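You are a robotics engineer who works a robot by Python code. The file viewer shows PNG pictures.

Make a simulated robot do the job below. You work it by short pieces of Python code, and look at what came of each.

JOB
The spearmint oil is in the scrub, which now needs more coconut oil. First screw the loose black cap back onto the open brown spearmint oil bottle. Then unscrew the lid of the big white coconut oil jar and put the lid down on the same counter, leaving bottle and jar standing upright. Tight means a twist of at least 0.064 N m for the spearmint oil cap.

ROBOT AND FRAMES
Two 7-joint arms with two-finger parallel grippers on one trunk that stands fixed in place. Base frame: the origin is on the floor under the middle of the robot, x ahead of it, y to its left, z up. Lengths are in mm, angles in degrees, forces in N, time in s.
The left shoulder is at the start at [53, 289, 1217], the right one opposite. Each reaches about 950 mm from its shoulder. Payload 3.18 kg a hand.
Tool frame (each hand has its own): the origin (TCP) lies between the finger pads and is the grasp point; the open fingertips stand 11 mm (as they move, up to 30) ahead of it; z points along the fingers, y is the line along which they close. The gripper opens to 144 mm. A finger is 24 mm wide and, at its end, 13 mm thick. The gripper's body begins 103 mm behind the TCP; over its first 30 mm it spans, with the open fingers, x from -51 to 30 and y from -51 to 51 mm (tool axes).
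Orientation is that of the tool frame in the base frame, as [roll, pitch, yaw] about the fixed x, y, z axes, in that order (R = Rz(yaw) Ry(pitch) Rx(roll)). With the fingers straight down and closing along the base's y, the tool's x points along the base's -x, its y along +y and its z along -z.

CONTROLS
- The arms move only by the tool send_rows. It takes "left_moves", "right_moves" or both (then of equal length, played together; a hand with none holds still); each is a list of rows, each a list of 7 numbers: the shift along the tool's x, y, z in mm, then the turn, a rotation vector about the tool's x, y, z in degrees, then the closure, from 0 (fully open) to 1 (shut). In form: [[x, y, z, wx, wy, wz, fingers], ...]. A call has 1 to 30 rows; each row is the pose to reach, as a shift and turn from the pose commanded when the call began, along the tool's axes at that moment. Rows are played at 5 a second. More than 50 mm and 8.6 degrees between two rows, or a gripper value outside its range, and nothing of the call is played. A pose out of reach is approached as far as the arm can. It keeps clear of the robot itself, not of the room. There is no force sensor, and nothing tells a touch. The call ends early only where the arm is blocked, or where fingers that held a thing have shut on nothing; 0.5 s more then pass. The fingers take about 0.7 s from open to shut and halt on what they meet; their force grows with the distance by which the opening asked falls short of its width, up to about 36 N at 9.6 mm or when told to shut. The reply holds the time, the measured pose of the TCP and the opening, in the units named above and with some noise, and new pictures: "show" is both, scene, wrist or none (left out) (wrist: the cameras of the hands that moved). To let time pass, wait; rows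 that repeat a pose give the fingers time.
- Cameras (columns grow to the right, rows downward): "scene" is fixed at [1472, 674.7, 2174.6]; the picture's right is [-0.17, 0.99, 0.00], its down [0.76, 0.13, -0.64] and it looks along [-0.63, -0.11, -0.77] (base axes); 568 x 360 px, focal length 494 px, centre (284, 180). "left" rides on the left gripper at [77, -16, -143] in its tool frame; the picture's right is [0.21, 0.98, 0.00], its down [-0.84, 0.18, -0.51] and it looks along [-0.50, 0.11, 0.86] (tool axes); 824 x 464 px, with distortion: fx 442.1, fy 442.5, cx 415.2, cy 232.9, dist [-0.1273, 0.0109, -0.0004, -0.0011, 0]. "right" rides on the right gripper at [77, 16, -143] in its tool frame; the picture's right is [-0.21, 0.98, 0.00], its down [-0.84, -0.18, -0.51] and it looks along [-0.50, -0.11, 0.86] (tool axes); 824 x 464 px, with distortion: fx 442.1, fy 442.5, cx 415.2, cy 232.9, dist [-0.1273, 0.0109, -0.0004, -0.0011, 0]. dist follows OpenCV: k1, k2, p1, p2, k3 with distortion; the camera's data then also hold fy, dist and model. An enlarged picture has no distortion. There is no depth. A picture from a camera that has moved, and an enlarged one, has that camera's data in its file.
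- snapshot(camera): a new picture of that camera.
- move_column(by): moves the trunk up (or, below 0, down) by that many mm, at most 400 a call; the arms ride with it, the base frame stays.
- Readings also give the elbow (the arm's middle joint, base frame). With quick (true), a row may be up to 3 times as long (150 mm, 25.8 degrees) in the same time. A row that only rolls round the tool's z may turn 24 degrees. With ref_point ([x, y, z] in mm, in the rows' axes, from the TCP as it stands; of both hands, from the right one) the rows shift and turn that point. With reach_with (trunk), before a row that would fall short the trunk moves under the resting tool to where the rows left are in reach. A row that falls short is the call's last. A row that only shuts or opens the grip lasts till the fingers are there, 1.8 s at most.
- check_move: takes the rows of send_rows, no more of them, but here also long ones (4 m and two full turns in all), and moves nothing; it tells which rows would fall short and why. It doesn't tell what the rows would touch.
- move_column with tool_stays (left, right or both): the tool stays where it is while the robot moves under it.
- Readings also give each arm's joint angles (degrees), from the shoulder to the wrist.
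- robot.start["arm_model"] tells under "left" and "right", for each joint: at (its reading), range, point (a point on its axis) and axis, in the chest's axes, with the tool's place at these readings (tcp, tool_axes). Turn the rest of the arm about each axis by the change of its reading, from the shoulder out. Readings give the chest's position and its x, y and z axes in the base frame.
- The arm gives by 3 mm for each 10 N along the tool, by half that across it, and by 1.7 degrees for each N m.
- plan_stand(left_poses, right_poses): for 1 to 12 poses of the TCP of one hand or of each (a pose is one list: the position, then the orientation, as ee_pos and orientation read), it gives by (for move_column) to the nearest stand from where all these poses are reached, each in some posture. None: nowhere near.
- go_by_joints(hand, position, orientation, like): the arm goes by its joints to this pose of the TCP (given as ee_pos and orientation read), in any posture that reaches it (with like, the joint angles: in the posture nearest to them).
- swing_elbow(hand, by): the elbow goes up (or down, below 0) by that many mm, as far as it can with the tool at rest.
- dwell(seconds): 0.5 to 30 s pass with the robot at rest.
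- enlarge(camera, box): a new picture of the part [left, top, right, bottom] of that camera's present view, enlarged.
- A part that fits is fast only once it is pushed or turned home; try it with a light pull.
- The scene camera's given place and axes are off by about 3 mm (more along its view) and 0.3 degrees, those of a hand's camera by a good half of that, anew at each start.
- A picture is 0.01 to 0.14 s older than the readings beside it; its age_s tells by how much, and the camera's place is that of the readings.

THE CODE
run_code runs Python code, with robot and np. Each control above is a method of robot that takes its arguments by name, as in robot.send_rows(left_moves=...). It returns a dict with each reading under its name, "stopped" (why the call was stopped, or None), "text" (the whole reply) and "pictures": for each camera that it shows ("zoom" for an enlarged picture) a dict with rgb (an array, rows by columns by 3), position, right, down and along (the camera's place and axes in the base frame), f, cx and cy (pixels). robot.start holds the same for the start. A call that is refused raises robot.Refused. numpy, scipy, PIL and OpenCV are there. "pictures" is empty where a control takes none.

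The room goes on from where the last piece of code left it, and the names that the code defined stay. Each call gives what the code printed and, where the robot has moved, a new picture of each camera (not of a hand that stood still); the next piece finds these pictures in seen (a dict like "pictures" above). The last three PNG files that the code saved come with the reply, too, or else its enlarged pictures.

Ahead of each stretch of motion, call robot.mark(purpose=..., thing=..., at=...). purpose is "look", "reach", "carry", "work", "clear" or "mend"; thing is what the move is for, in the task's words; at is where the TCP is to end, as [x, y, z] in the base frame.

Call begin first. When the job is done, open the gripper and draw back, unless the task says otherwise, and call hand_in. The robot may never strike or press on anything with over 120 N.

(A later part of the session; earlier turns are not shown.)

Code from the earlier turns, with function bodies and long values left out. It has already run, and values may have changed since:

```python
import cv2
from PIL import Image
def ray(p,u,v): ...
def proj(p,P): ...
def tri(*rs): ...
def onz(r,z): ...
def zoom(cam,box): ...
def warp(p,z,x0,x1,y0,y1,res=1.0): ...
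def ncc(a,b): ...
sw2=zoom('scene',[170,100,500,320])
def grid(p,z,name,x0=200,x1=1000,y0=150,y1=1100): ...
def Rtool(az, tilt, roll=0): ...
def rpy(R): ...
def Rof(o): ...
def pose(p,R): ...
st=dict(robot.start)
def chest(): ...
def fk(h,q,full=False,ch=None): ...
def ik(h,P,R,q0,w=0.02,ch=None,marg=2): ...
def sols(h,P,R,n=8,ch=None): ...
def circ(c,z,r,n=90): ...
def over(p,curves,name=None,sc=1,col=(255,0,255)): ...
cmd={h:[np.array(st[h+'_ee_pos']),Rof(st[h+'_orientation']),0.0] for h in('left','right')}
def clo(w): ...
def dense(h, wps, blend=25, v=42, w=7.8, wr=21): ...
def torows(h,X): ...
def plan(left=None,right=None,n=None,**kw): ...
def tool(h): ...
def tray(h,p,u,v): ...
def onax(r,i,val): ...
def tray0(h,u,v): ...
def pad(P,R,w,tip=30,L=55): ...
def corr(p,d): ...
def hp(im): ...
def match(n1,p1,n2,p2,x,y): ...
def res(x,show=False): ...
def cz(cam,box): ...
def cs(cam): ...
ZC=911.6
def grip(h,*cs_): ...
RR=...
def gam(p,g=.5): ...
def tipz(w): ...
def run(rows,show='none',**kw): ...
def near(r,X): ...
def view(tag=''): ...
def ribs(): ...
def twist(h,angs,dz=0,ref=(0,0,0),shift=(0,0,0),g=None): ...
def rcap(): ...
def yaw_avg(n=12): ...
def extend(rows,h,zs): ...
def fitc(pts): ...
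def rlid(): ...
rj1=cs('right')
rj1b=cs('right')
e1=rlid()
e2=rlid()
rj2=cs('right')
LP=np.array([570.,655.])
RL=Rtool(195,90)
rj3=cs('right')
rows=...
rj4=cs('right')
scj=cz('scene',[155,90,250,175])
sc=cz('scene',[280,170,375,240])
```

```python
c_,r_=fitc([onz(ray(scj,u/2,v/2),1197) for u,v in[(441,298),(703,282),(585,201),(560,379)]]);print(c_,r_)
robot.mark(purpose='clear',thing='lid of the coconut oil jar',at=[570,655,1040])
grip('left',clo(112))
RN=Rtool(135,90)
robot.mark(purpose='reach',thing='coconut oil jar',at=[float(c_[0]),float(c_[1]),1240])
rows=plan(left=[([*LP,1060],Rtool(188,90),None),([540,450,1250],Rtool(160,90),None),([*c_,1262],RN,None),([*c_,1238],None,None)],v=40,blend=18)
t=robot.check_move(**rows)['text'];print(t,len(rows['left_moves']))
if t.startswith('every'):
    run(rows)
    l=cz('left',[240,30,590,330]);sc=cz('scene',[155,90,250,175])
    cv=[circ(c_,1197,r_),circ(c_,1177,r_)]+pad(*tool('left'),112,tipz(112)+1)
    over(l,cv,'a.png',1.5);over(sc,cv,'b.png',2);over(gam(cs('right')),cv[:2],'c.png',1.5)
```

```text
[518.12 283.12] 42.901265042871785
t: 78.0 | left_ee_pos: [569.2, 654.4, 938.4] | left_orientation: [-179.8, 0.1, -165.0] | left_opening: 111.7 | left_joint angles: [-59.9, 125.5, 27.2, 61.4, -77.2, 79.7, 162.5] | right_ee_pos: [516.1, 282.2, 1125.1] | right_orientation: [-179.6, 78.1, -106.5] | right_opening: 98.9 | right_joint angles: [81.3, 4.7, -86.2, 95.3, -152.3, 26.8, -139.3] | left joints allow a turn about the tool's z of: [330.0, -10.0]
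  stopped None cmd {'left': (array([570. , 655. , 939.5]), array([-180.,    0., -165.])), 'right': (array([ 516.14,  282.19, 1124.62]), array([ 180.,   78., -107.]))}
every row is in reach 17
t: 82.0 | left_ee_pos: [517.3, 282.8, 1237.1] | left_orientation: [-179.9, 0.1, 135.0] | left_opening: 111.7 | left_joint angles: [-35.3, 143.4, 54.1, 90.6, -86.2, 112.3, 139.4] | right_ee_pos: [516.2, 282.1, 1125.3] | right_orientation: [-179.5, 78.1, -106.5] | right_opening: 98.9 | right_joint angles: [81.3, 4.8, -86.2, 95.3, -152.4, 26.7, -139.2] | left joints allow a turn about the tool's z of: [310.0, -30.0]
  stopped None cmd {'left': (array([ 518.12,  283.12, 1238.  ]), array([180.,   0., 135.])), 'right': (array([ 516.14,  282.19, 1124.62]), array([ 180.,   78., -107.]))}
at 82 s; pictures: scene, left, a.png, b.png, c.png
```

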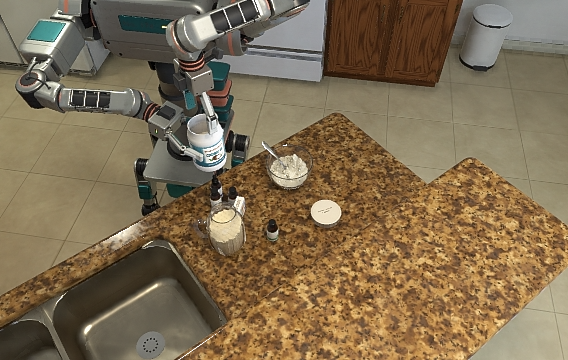

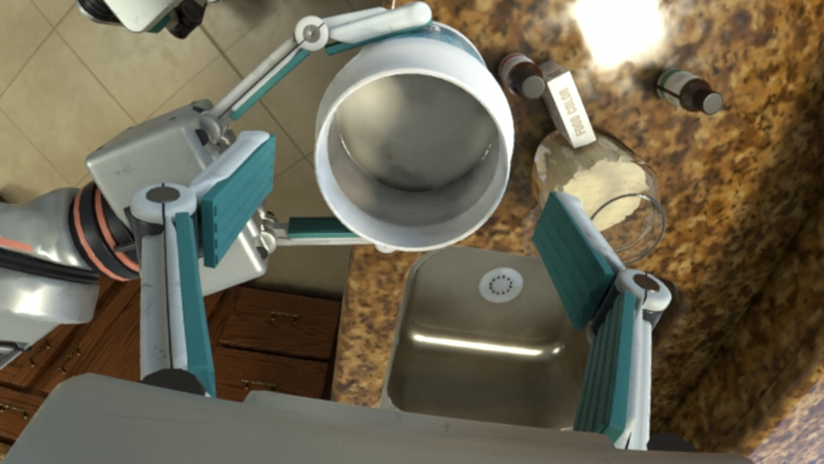

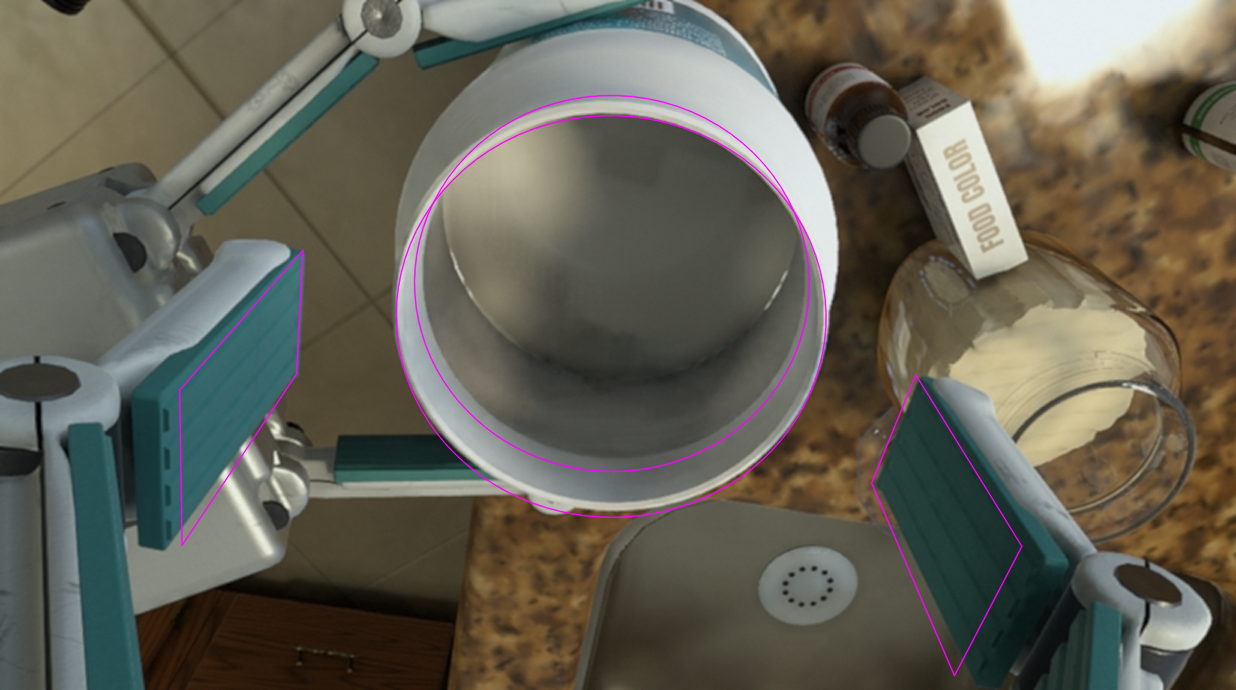

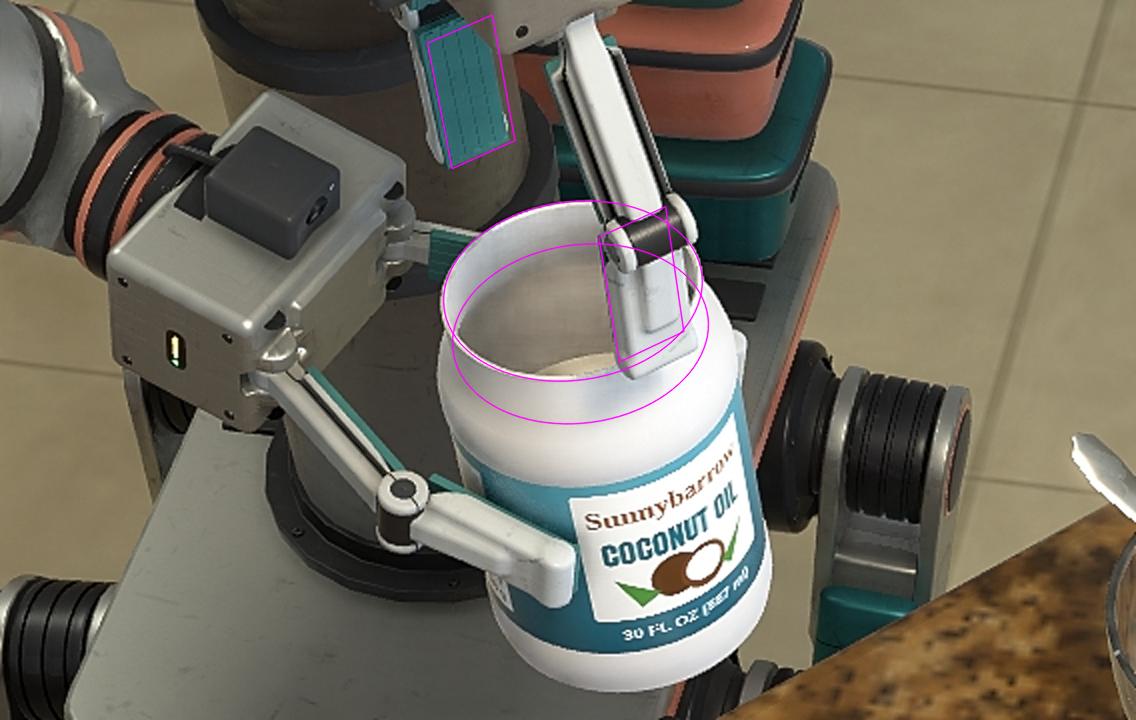

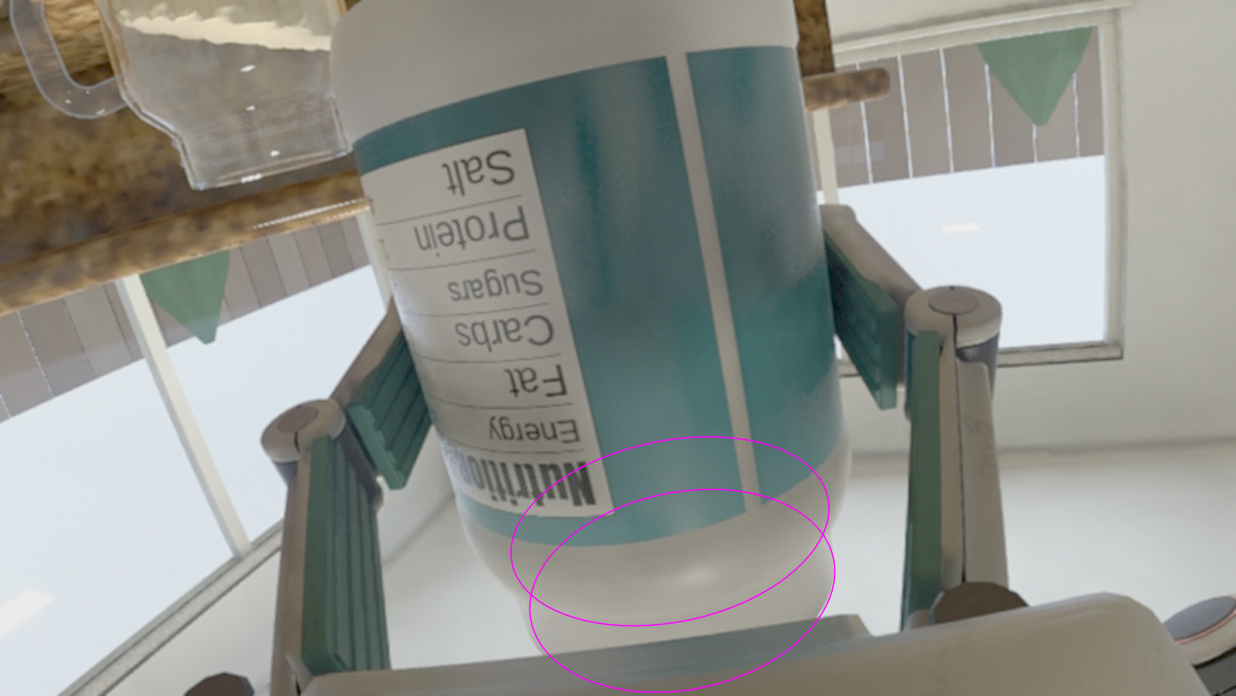

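```python
robot.mark(purpose='reach',thing='coconut oil jar',at=[518,283,1210])
run(plan(left=[([518,283.3,1210.3],None,clo(104))],v=14,blend=5))
grip('left',1.0)
TN=tool('left');TR=tool('right')
ln0=cz('left',[240,30,590,330]);sc=cz('scene',[155,90,250,175]);Image.fromarray(rlid()).save('a.png')
Image.fromarray(cv2.resize(ln0['rgb'],None,fx=1.6,fy=1.6,interpolation=cv2.INTER_CUBIC)).save('b.png');Image.fromarray(cv2.resize(sc['rgb'],None,fx=2,fy=2,interpolation=cv2.INTER_CUBIC)).save('c.png')
```

```text
t: 83.3 | left_ee_pos: [517.1, 283.3, 1208.2] | left_orientation: [-179.9, 0.1, 135.0] | left_opening: 104.1 | left_joint angles: [-37.1, 141.8, 53.7, 93.9, -86.1, 108.2, 142.9] | right_ee_pos: [516.2, 282.3, 1125.1] | right_orientation: [-179.5, 78.0, -106.5] | right_opening: 98.9 | right_joint angles: [81.3, 4.7, -86.2, 95.3, -152.4, 26.7, -139.3] | left joints allow a turn about the tool's z of: [310.0, -30.0]
  stopped None cmd {'left': (array([ 518. ,  283.3, 1210.3]), array([180.,   0., 135.])), 'right': (array([ 516.14,  282.19, 1124.62]), array([ 180.,   78., -107.]))}
t: 84.4 | left_ee_pos: [517.2, 283.8, 1209.6] | left_orientation: [-179.7, 0.0, 135.0] | left_opening: 87.2 | left_joint angles: [-37.0, 142.1, 53.6, 93.6, -86.0, 108.5, 142.6] | right_ee_pos: [516.7, 283.7, 1125.2] | right_orientation: [179.5, 78.0, -107.4] | right_opening: 98.9 | right_joint angles: [81.1, 4.7, -86.1, 95.2, -152.3, 26.6, -139.2] | left joints allow a turn about the tool's z of: [310.0, -30.0]
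  stopped None cmd {'left': (array([ 518. ,  283.3, 1210.3]), array([180.,   0., 135.])), 'right': (array([ 516.14,  282.19, 1124.62]), array([ 180.,   78., -107.]))}
at 84 s; pictures: scene, left, a.png, b.png, c.png
```

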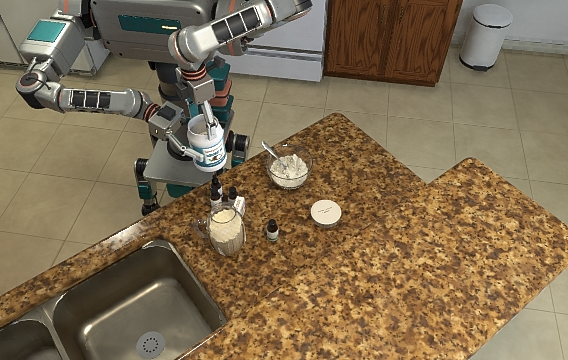

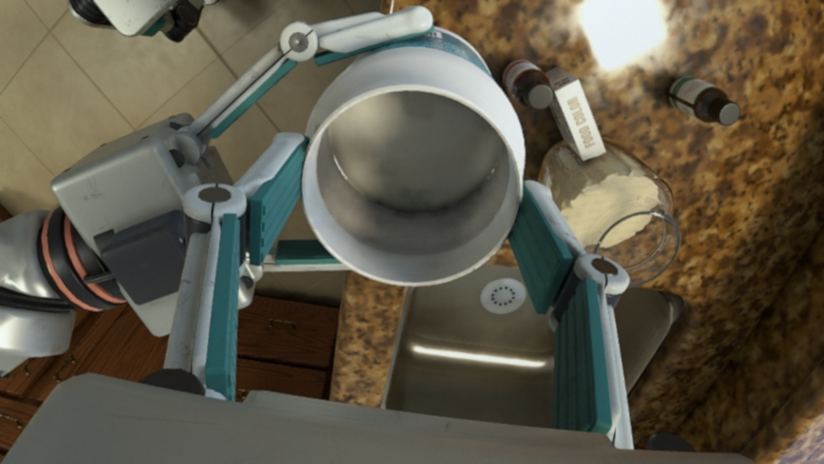

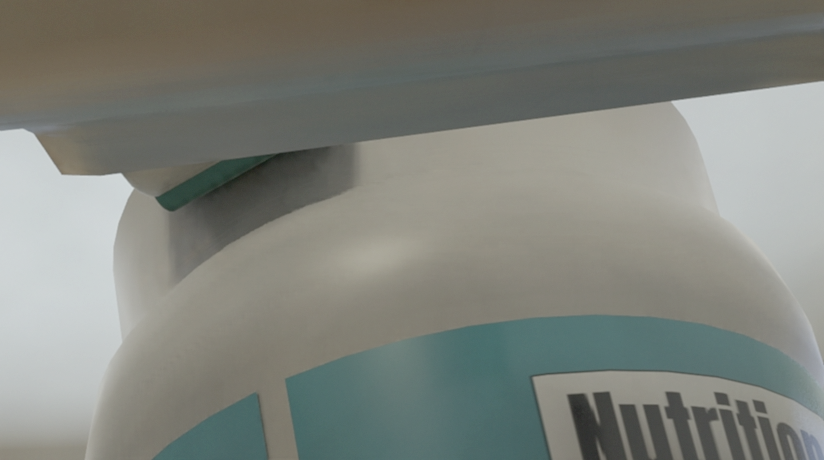

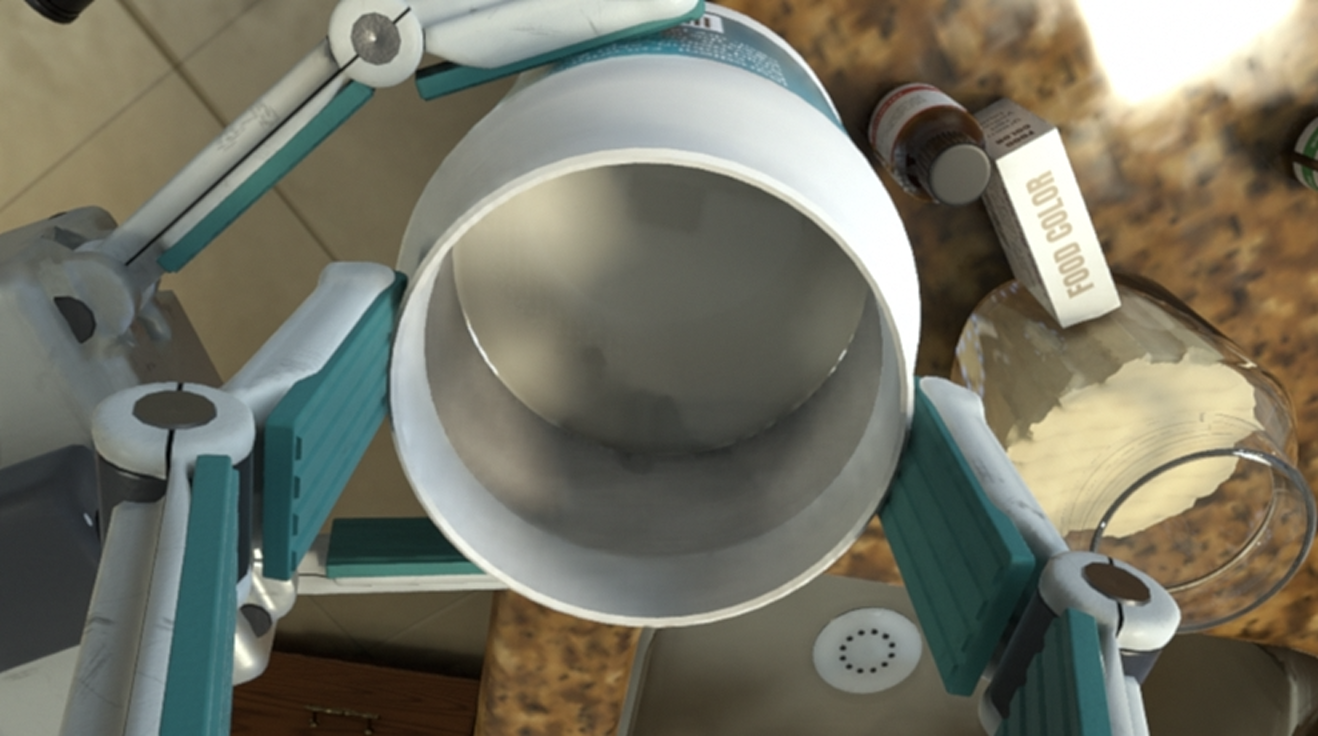

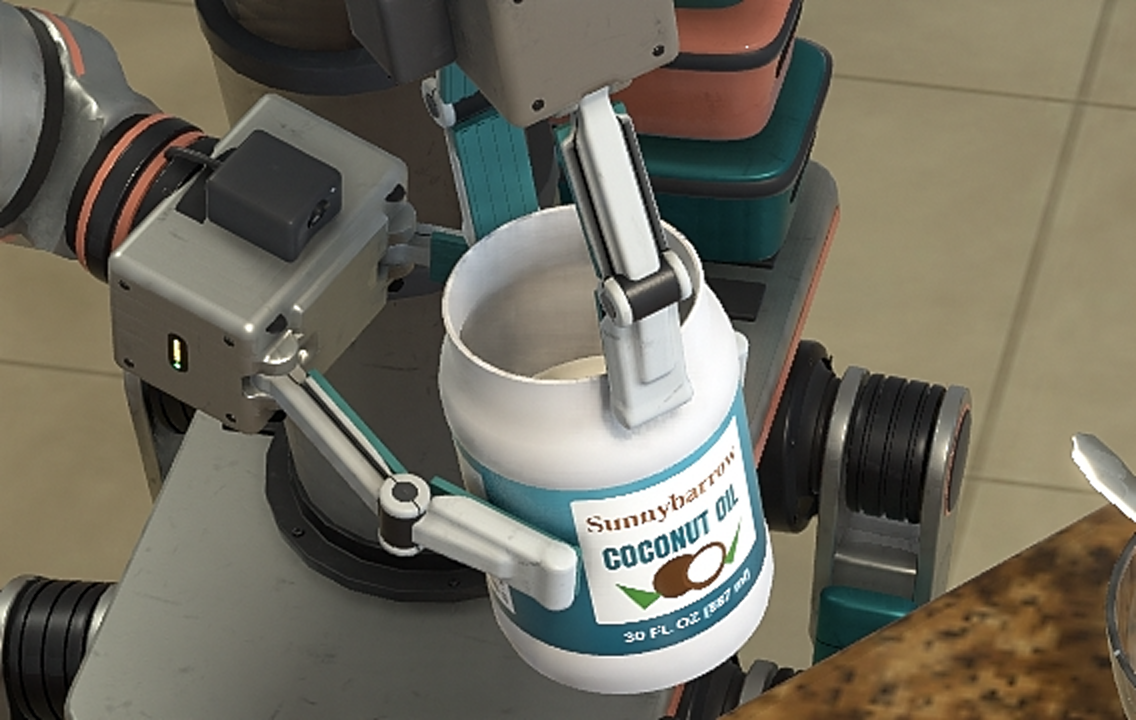

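```python
robot.mark(purpose='carry',thing='coconut oil jar',at=[455,820,1077])
rj5=cs('right')
run({'left_moves':[[0,0,-2,0,0,0,1.0],[0,0,-4,0,0,0,1.0]]})
ln1=cz('left',[240,30,590,330]);rj6=cs('right')
def ana(a_,b_):
    A=a_['rgb'].mean(2);B=b_['rgb'].mean(2);return np.dstack([A,B,B]).astype(np.uint8)
Image.fromarray(cv2.resize(ana(ln0,ln1),None,fx=1.6,fy=1.6)).save('a.png');Image.fromarray(cv2.resize(ana(gam(rj5),gam(rj6)),None,fx=1.6,fy=1.6)).save('b.png')
```

```text
t: 85.1 | left_ee_pos: [517.5, 283.1, 1211.7] | left_orientation: [-179.7, -0.1, 135.0] | left_opening: 87.2 | left_joint angles: [-36.8, 142.3, 53.5, 93.4, -85.9, 108.8, 142.3] | right_ee_pos: [517.5, 283.7, 1126.3] | right_orientation: [179.5, 78.0, -107.5] | right_opening: 98.9 | right_joint angles: [81.3, 4.7, -86.1, 95.2, -152.2, 26.7, -139.2] | left joints allow a turn about the tool's z of: [310.0, -30.0]
  stopped None cmd {'left': (array([ 518. ,  283.3, 1214.3]), array([180.,   0., 135.])), 'right': (array([ 516.14,  282.19, 1124.62]), array([ 180.,   78., -107.]))}
at 85 s; pictures: scene, a.png, b.png
```

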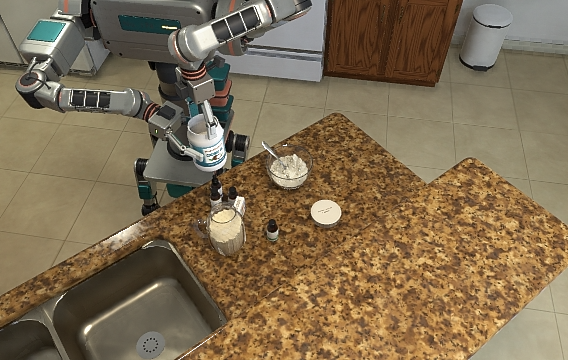

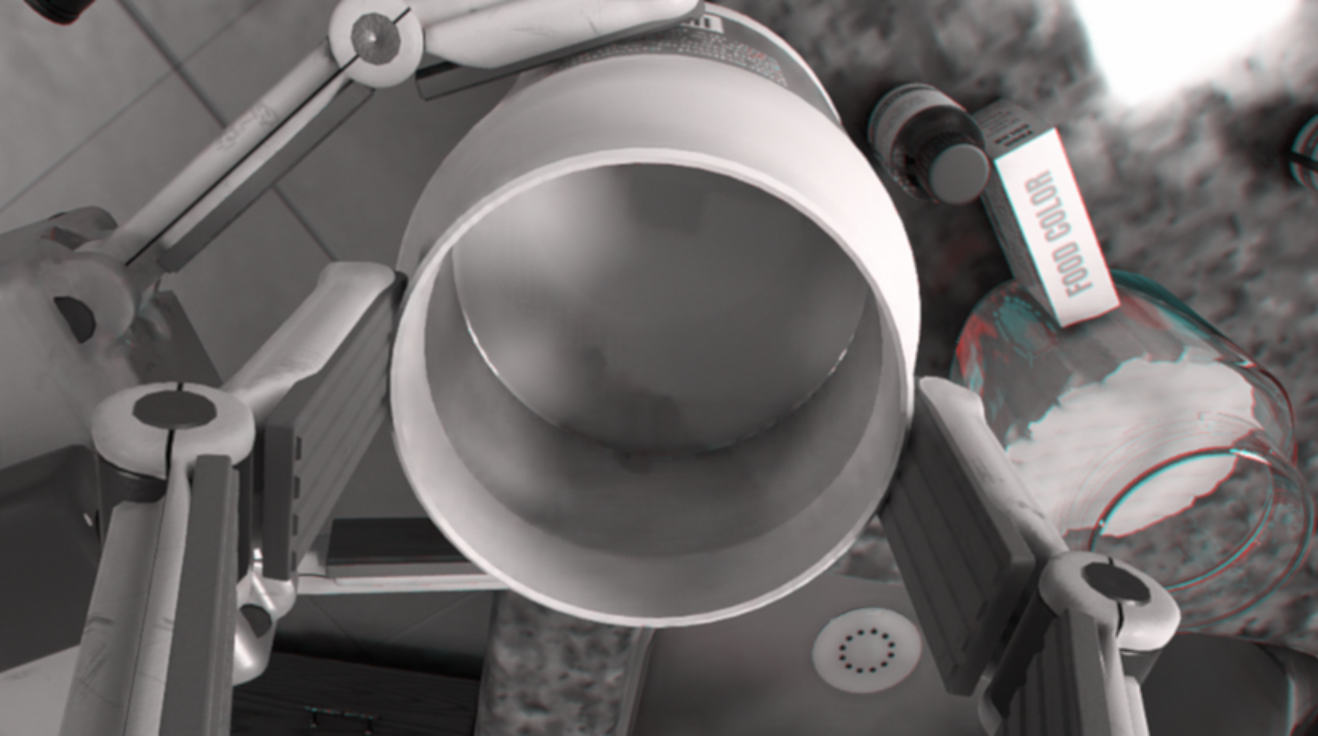

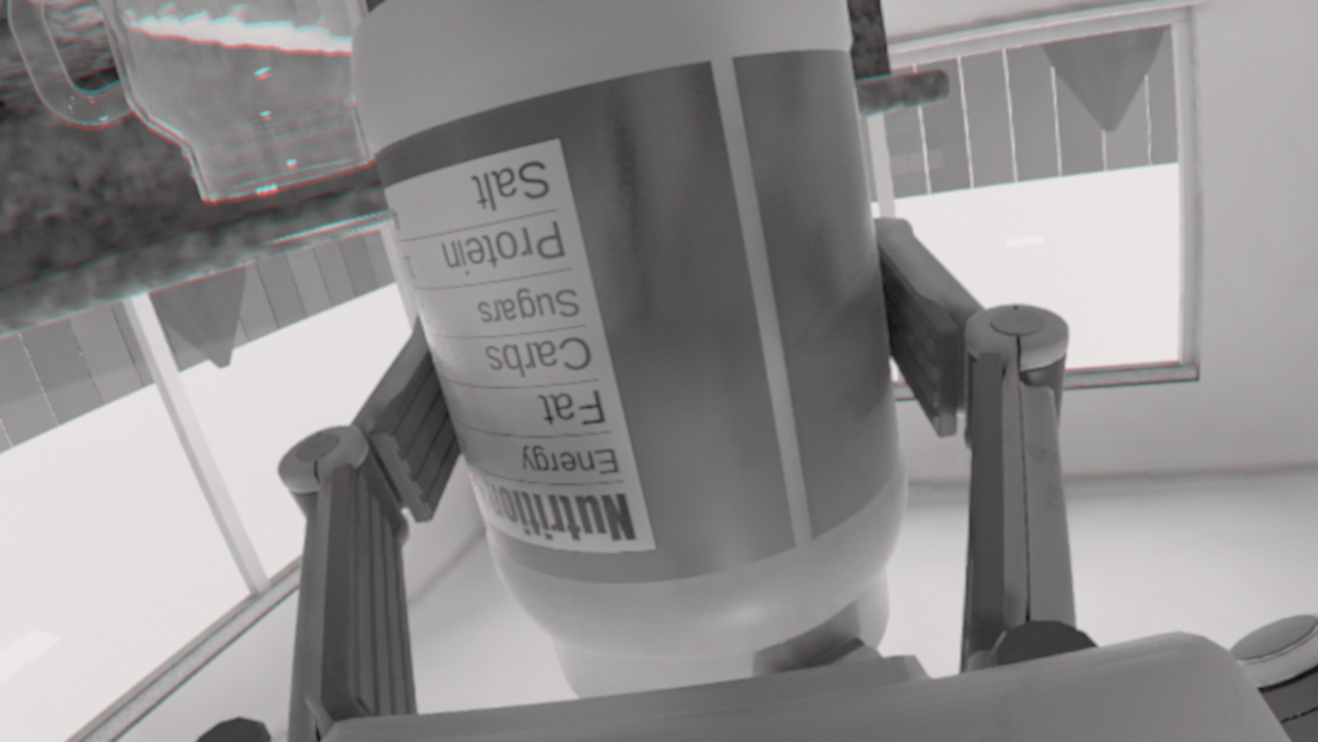

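```python
robot.mark(purpose='clear',thing='coconut oil jar',at=[516,282,1125])
grip('right',clo(136))
ln2=cz('left',[240,30,590,330]);Image.fromarray(cv2.resize(ana(ln1,ln2),None,fx=1.6,fy=1.6)).save('a.png')
rows=plan(left=[([524,350,1214],Rtool(139,90),None),([495,500,1212],Rtool(172,90),None),([462,740,1195],Rtool(208,90),None),([453,816,1125],Rtool(216,90),None),([453,818,1090],None,None)],right=[(cmd['right'][0]-RR[:,2]*150,None,0.0)],v=31,blend=20)
rows=extend(rows,'left',[1084,1079.5,1076.5])
print(robot.check_move(**rows)['text'],len(rows['left_moves']))
```

```text
t: 86.1 | left_ee_pos: [517.8, 283.3, 1212.1] | left_orientation: [-179.9, -0.2, 135.1] | left_opening: 87.2 | left_joint angles: [-36.8, 142.5, 53.4, 93.3, -86.0, 108.9, 142.2] | right_ee_pos: [516.8, 282.0, 1124.9] | right_orientation: [179.4, 78.0, -107.5] | right_opening: 136.4 | right_joint angles: [81.3, 4.8, -86.1, 95.4, -152.3, 26.8, -139.2] | right joints allow a turn about the tool's z of: [90.0, -50.0]
  stopped None cmd {'left': (array([ 518. ,  283.3, 1214.3]), array([180.,   0., 135.])), 'right': (array([ 516.14,  282.19, 1124.62]), array([ 180.,   78., -107.]))}
every row is in reach 25
at 86 s; pictures: scene, right, a.png
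```

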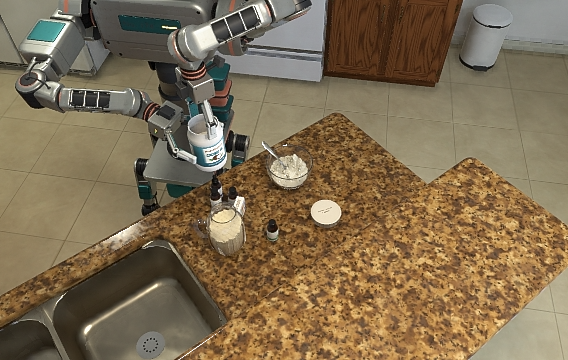

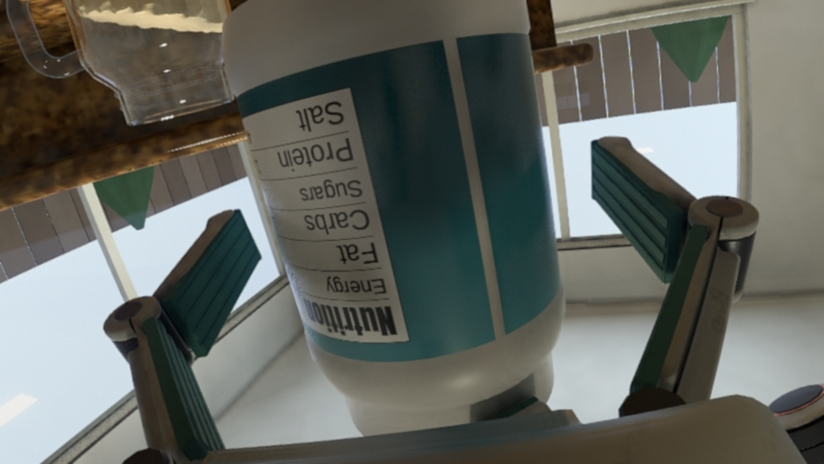

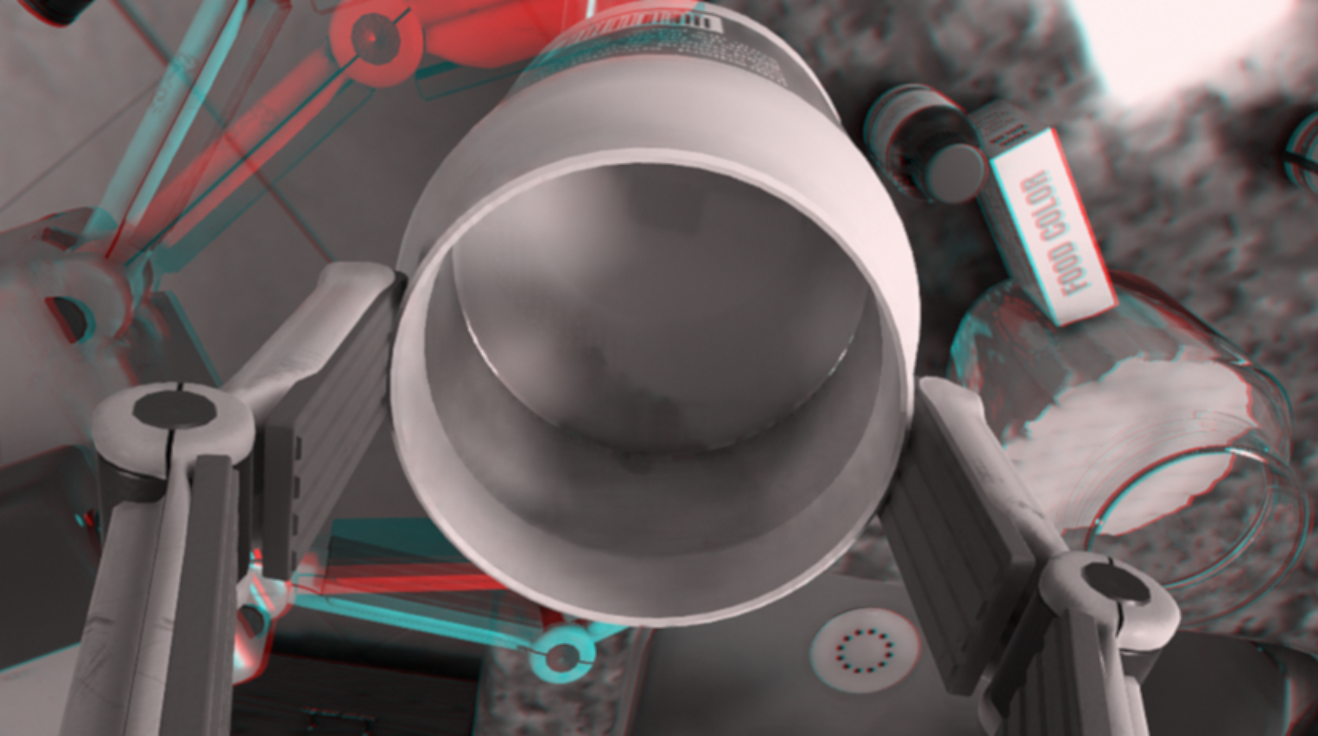

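```python
robot.mark(purpose='carry',thing='coconut oil jar',at=[453,818,1077])
run(rows)
ln3=cz('left',[240,30,590,330]);Image.fromarray(cv2.resize(ana(ln2,ln3),None,fx=1.6,fy=1.6)).save('a.png')
sc=cz('scene',[338,140,433,210]);P,R=tool('left');over(sc,[circ(P,ZC+4,50)],'b.png',2);
```

```text
t: 91.5 | left_ee_pos: [453.1, 819.1, 1079.5] | left_orientation: [179.9, 0.3, -144.3] | left_opening: 87.2 | left_joint angles: [-42.1, 113.7, 27.3, 44.2, -100.7, 109.4, 148.6] | right_ee_pos: [473.1, 142.5, 1159.3] | right_orientation: [179.7, 78.1, -107.6] | right_opening: 142.4 | right_joint angles: [83.7, 27.4, -83.9, 121.0, -150.6, 31.0, -138.0] | left joints allow a turn about the tool's z of: [320.0, -20.0] | right joints allow a turn about the tool's z of: [210.0, -60.0]
  stopped None cmd {'left': (array([ 453. ,  818. , 1076.5]), array([-180.,    0., -144.])), 'right': (array([ 473.24,  141.88, 1155.81]), array([-180.,   78., -107.]))}
at 91 s; pictures: scene, right, left, a.png, b.png
```

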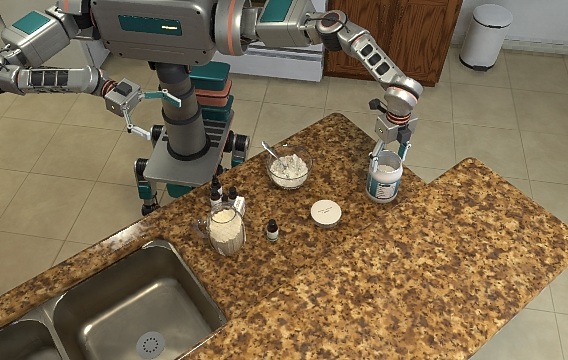

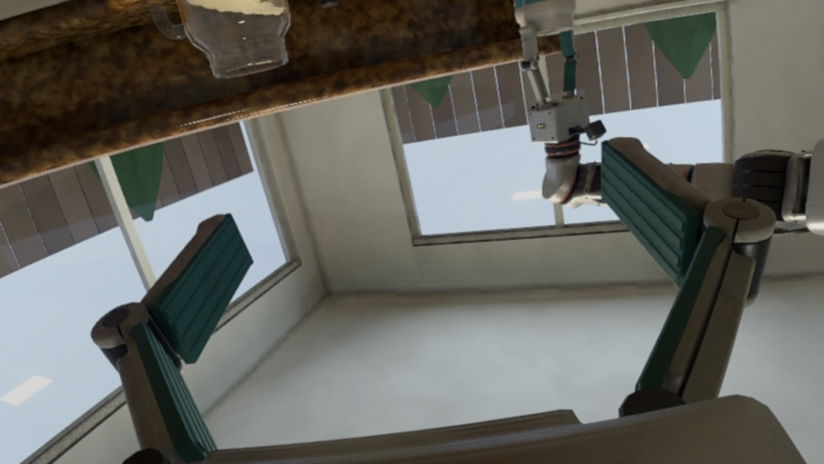

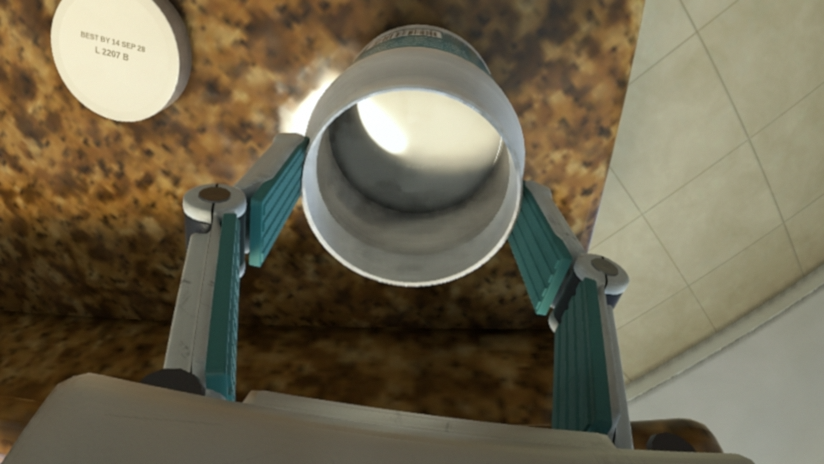

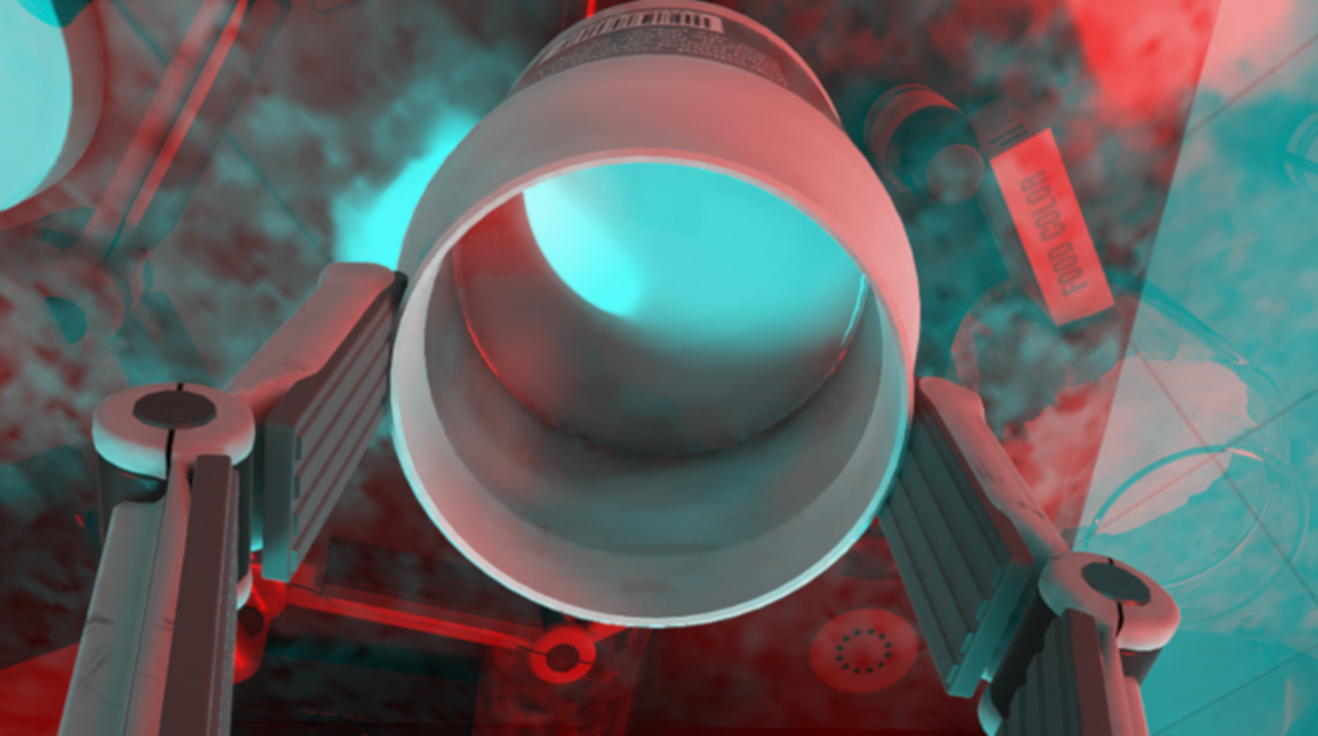

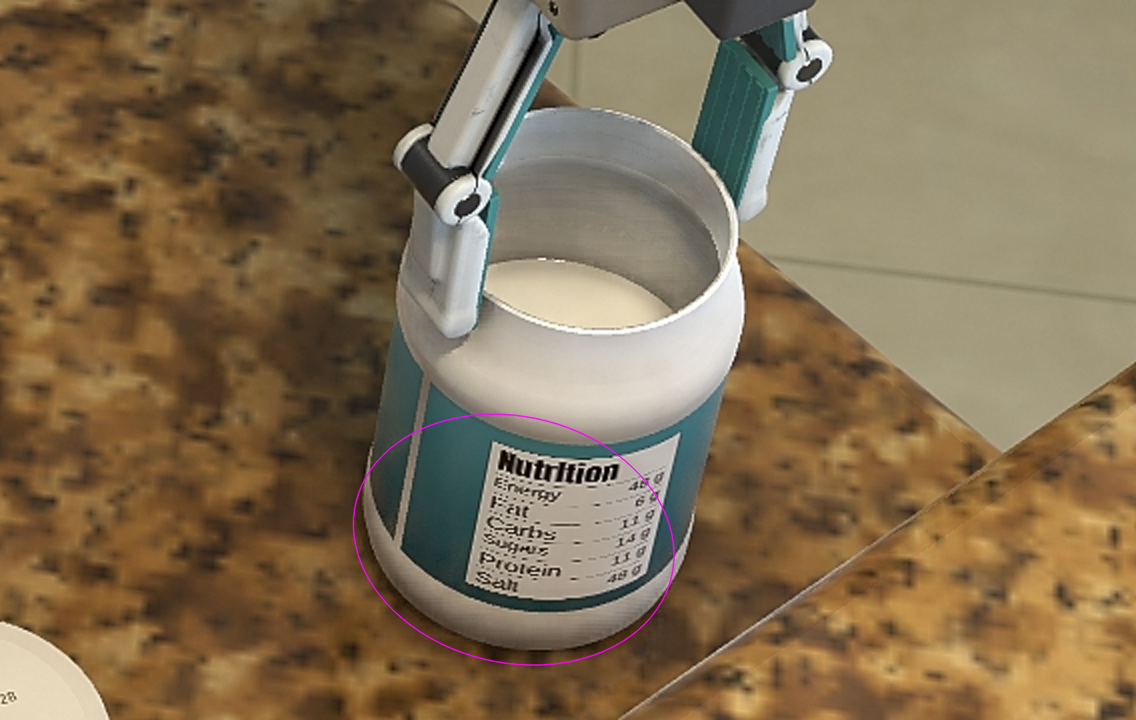

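```python
robot.mark(purpose='clear',thing='coconut oil jar',at=[405,690,1220])
grip('left',clo(122))
rows=plan(left=[([451,815,1140],None,None),([405,690,1220],Rtool(208,90),0.0)],v=36,blend=16)
t=robot.check_move(**rows)['text'];print(t)
if t.startswith('every'): run(rows)
fin=zoom('scene',[170,100,500,320]);Image.fromarray(cv2.resize(ana(sw2,fin),None,fx=2.2,fy=2.2,interpolation=cv2.INTER_CUBIC)).save('a.png')
Image.fromarray(cv2.resize(zoom('scene',[250,140,410,250])['rgb'],None,fx=2,fy=2,interpolation=cv2.INTER_CUBIC)).save('b.png')
Image.fromarray(cv2.resize(zoom('scene',[190,160,310,260])['rgb'],None,fx=2,fy=2,interpolation=cv2.INTER_CUBIC)).save('c.png')
```

```text
t: 92.2 | left_ee_pos: [452.3, 817.6, 1076.1] | left_orientation: [-179.7, 0.1, -144.4] | left_opening: 121.7 | left_joint angles: [-42.6, 113.6, 27.5, 43.8, -100.1, 109.4, 148.3] | right_ee_pos: [473.1, 142.4, 1159.1] | right_orientation: [179.6, 77.9, -107.5] | right_opening: 142.4 | right_joint angles: [83.6, 27.4, -83.9, 121.1, -150.6, 31.1, -138.0] | left joints allow a turn about the tool's z of: [320.0, -20.0]
  stopped None cmd {'left': (array([ 453. ,  818. , 1076.5]), array([-180.,    0., -144.])), 'right': (array([ 473.24,  141.88, 1155.81]), array([-180.,   78., -107.]))}
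every row is in reach
t: 94.4 | left_ee_pos: [402.4, 690.2, 1219.3] | left_orientation: [-180.0, 0.1, -152.0] | left_opening: 142.7 | left_joint angles: [-0.9, 114.2, 12.5, 76.2, -116.9, 132.7, 151.4] | right_ee_pos: [473.3, 142.4, 1158.9] | right_orientation: [179.5, 77.9, -107.6] | right_opening: 142.4 | right_joint angles: [83.7, 27.4, -83.8, 121.1, -150.6, 31.1, -138.0] | left joints allow a turn about the tool's z of: [320.0, -40.0]
  stopped None cmd {'left': (array([ 405.,  690., 1220.]), array([-180.,    0., -152.])), 'right': (array([ 473.24,  141.88, 1155.81]), array([-180.,   78., -107.]))}
at 94 s; pictures: scene, left, a.png, b.png, c.png
```

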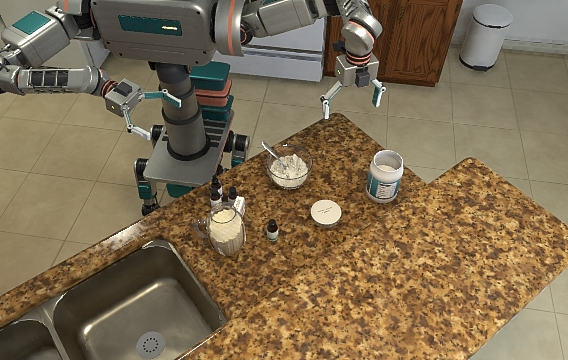

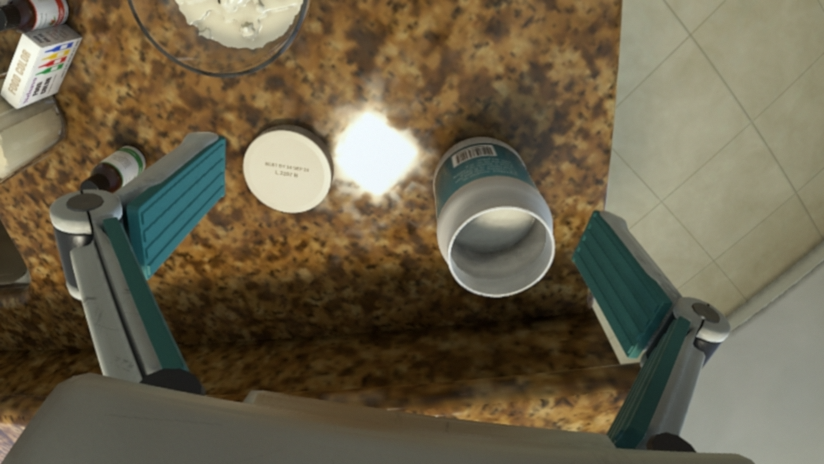

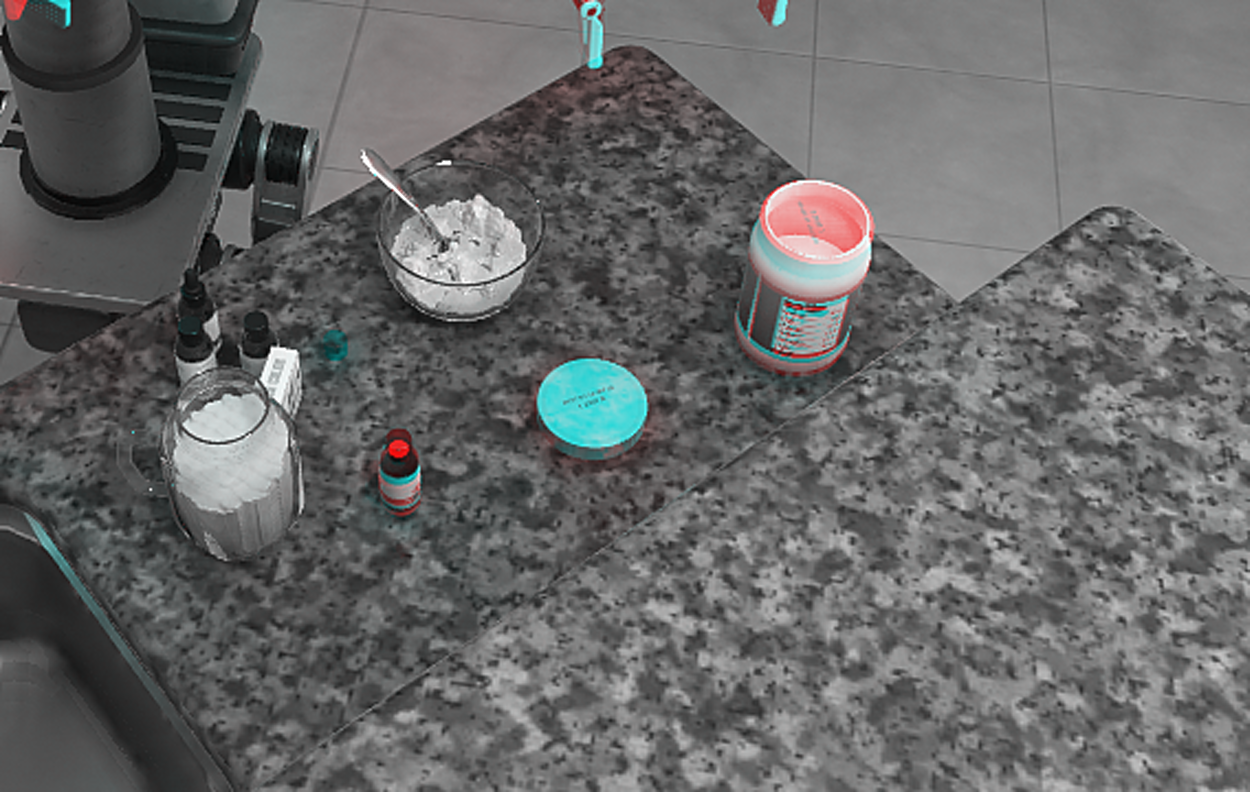

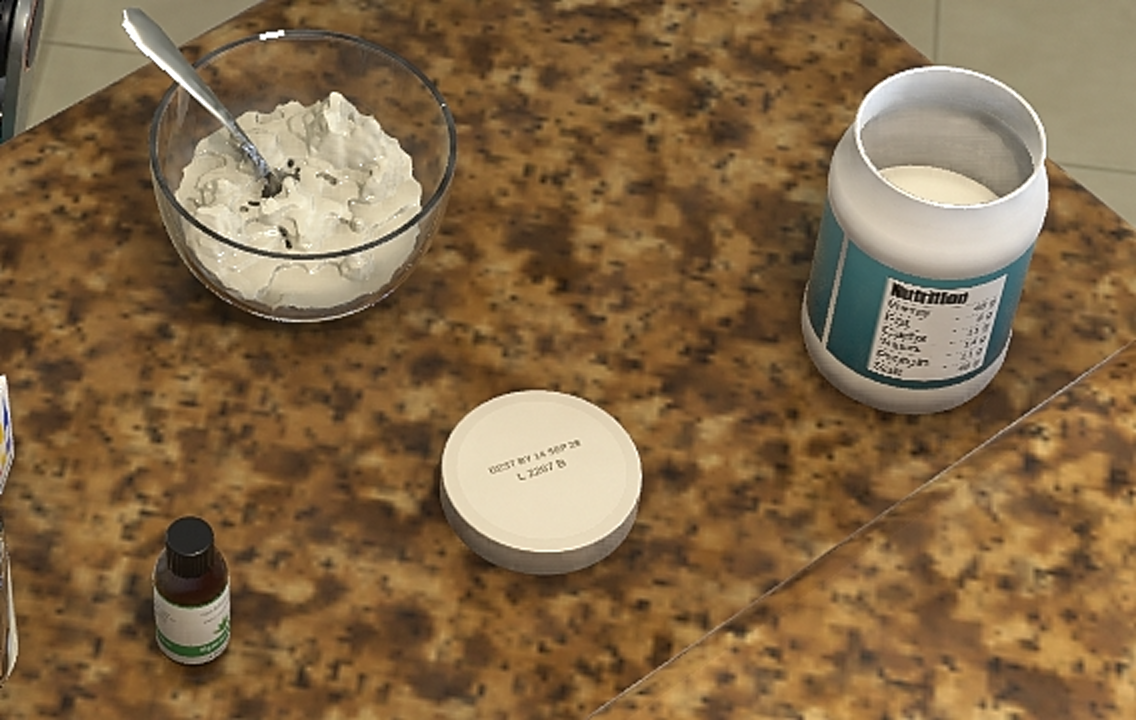

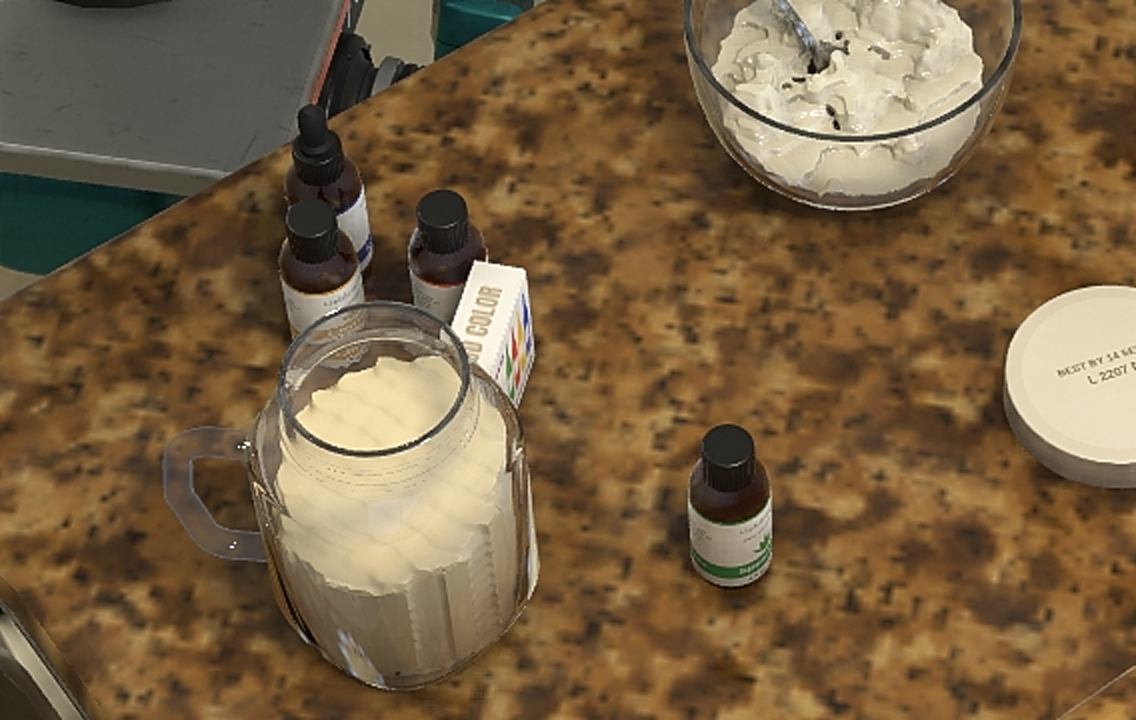

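Request:
hand_in()

```text
Handed in.
```

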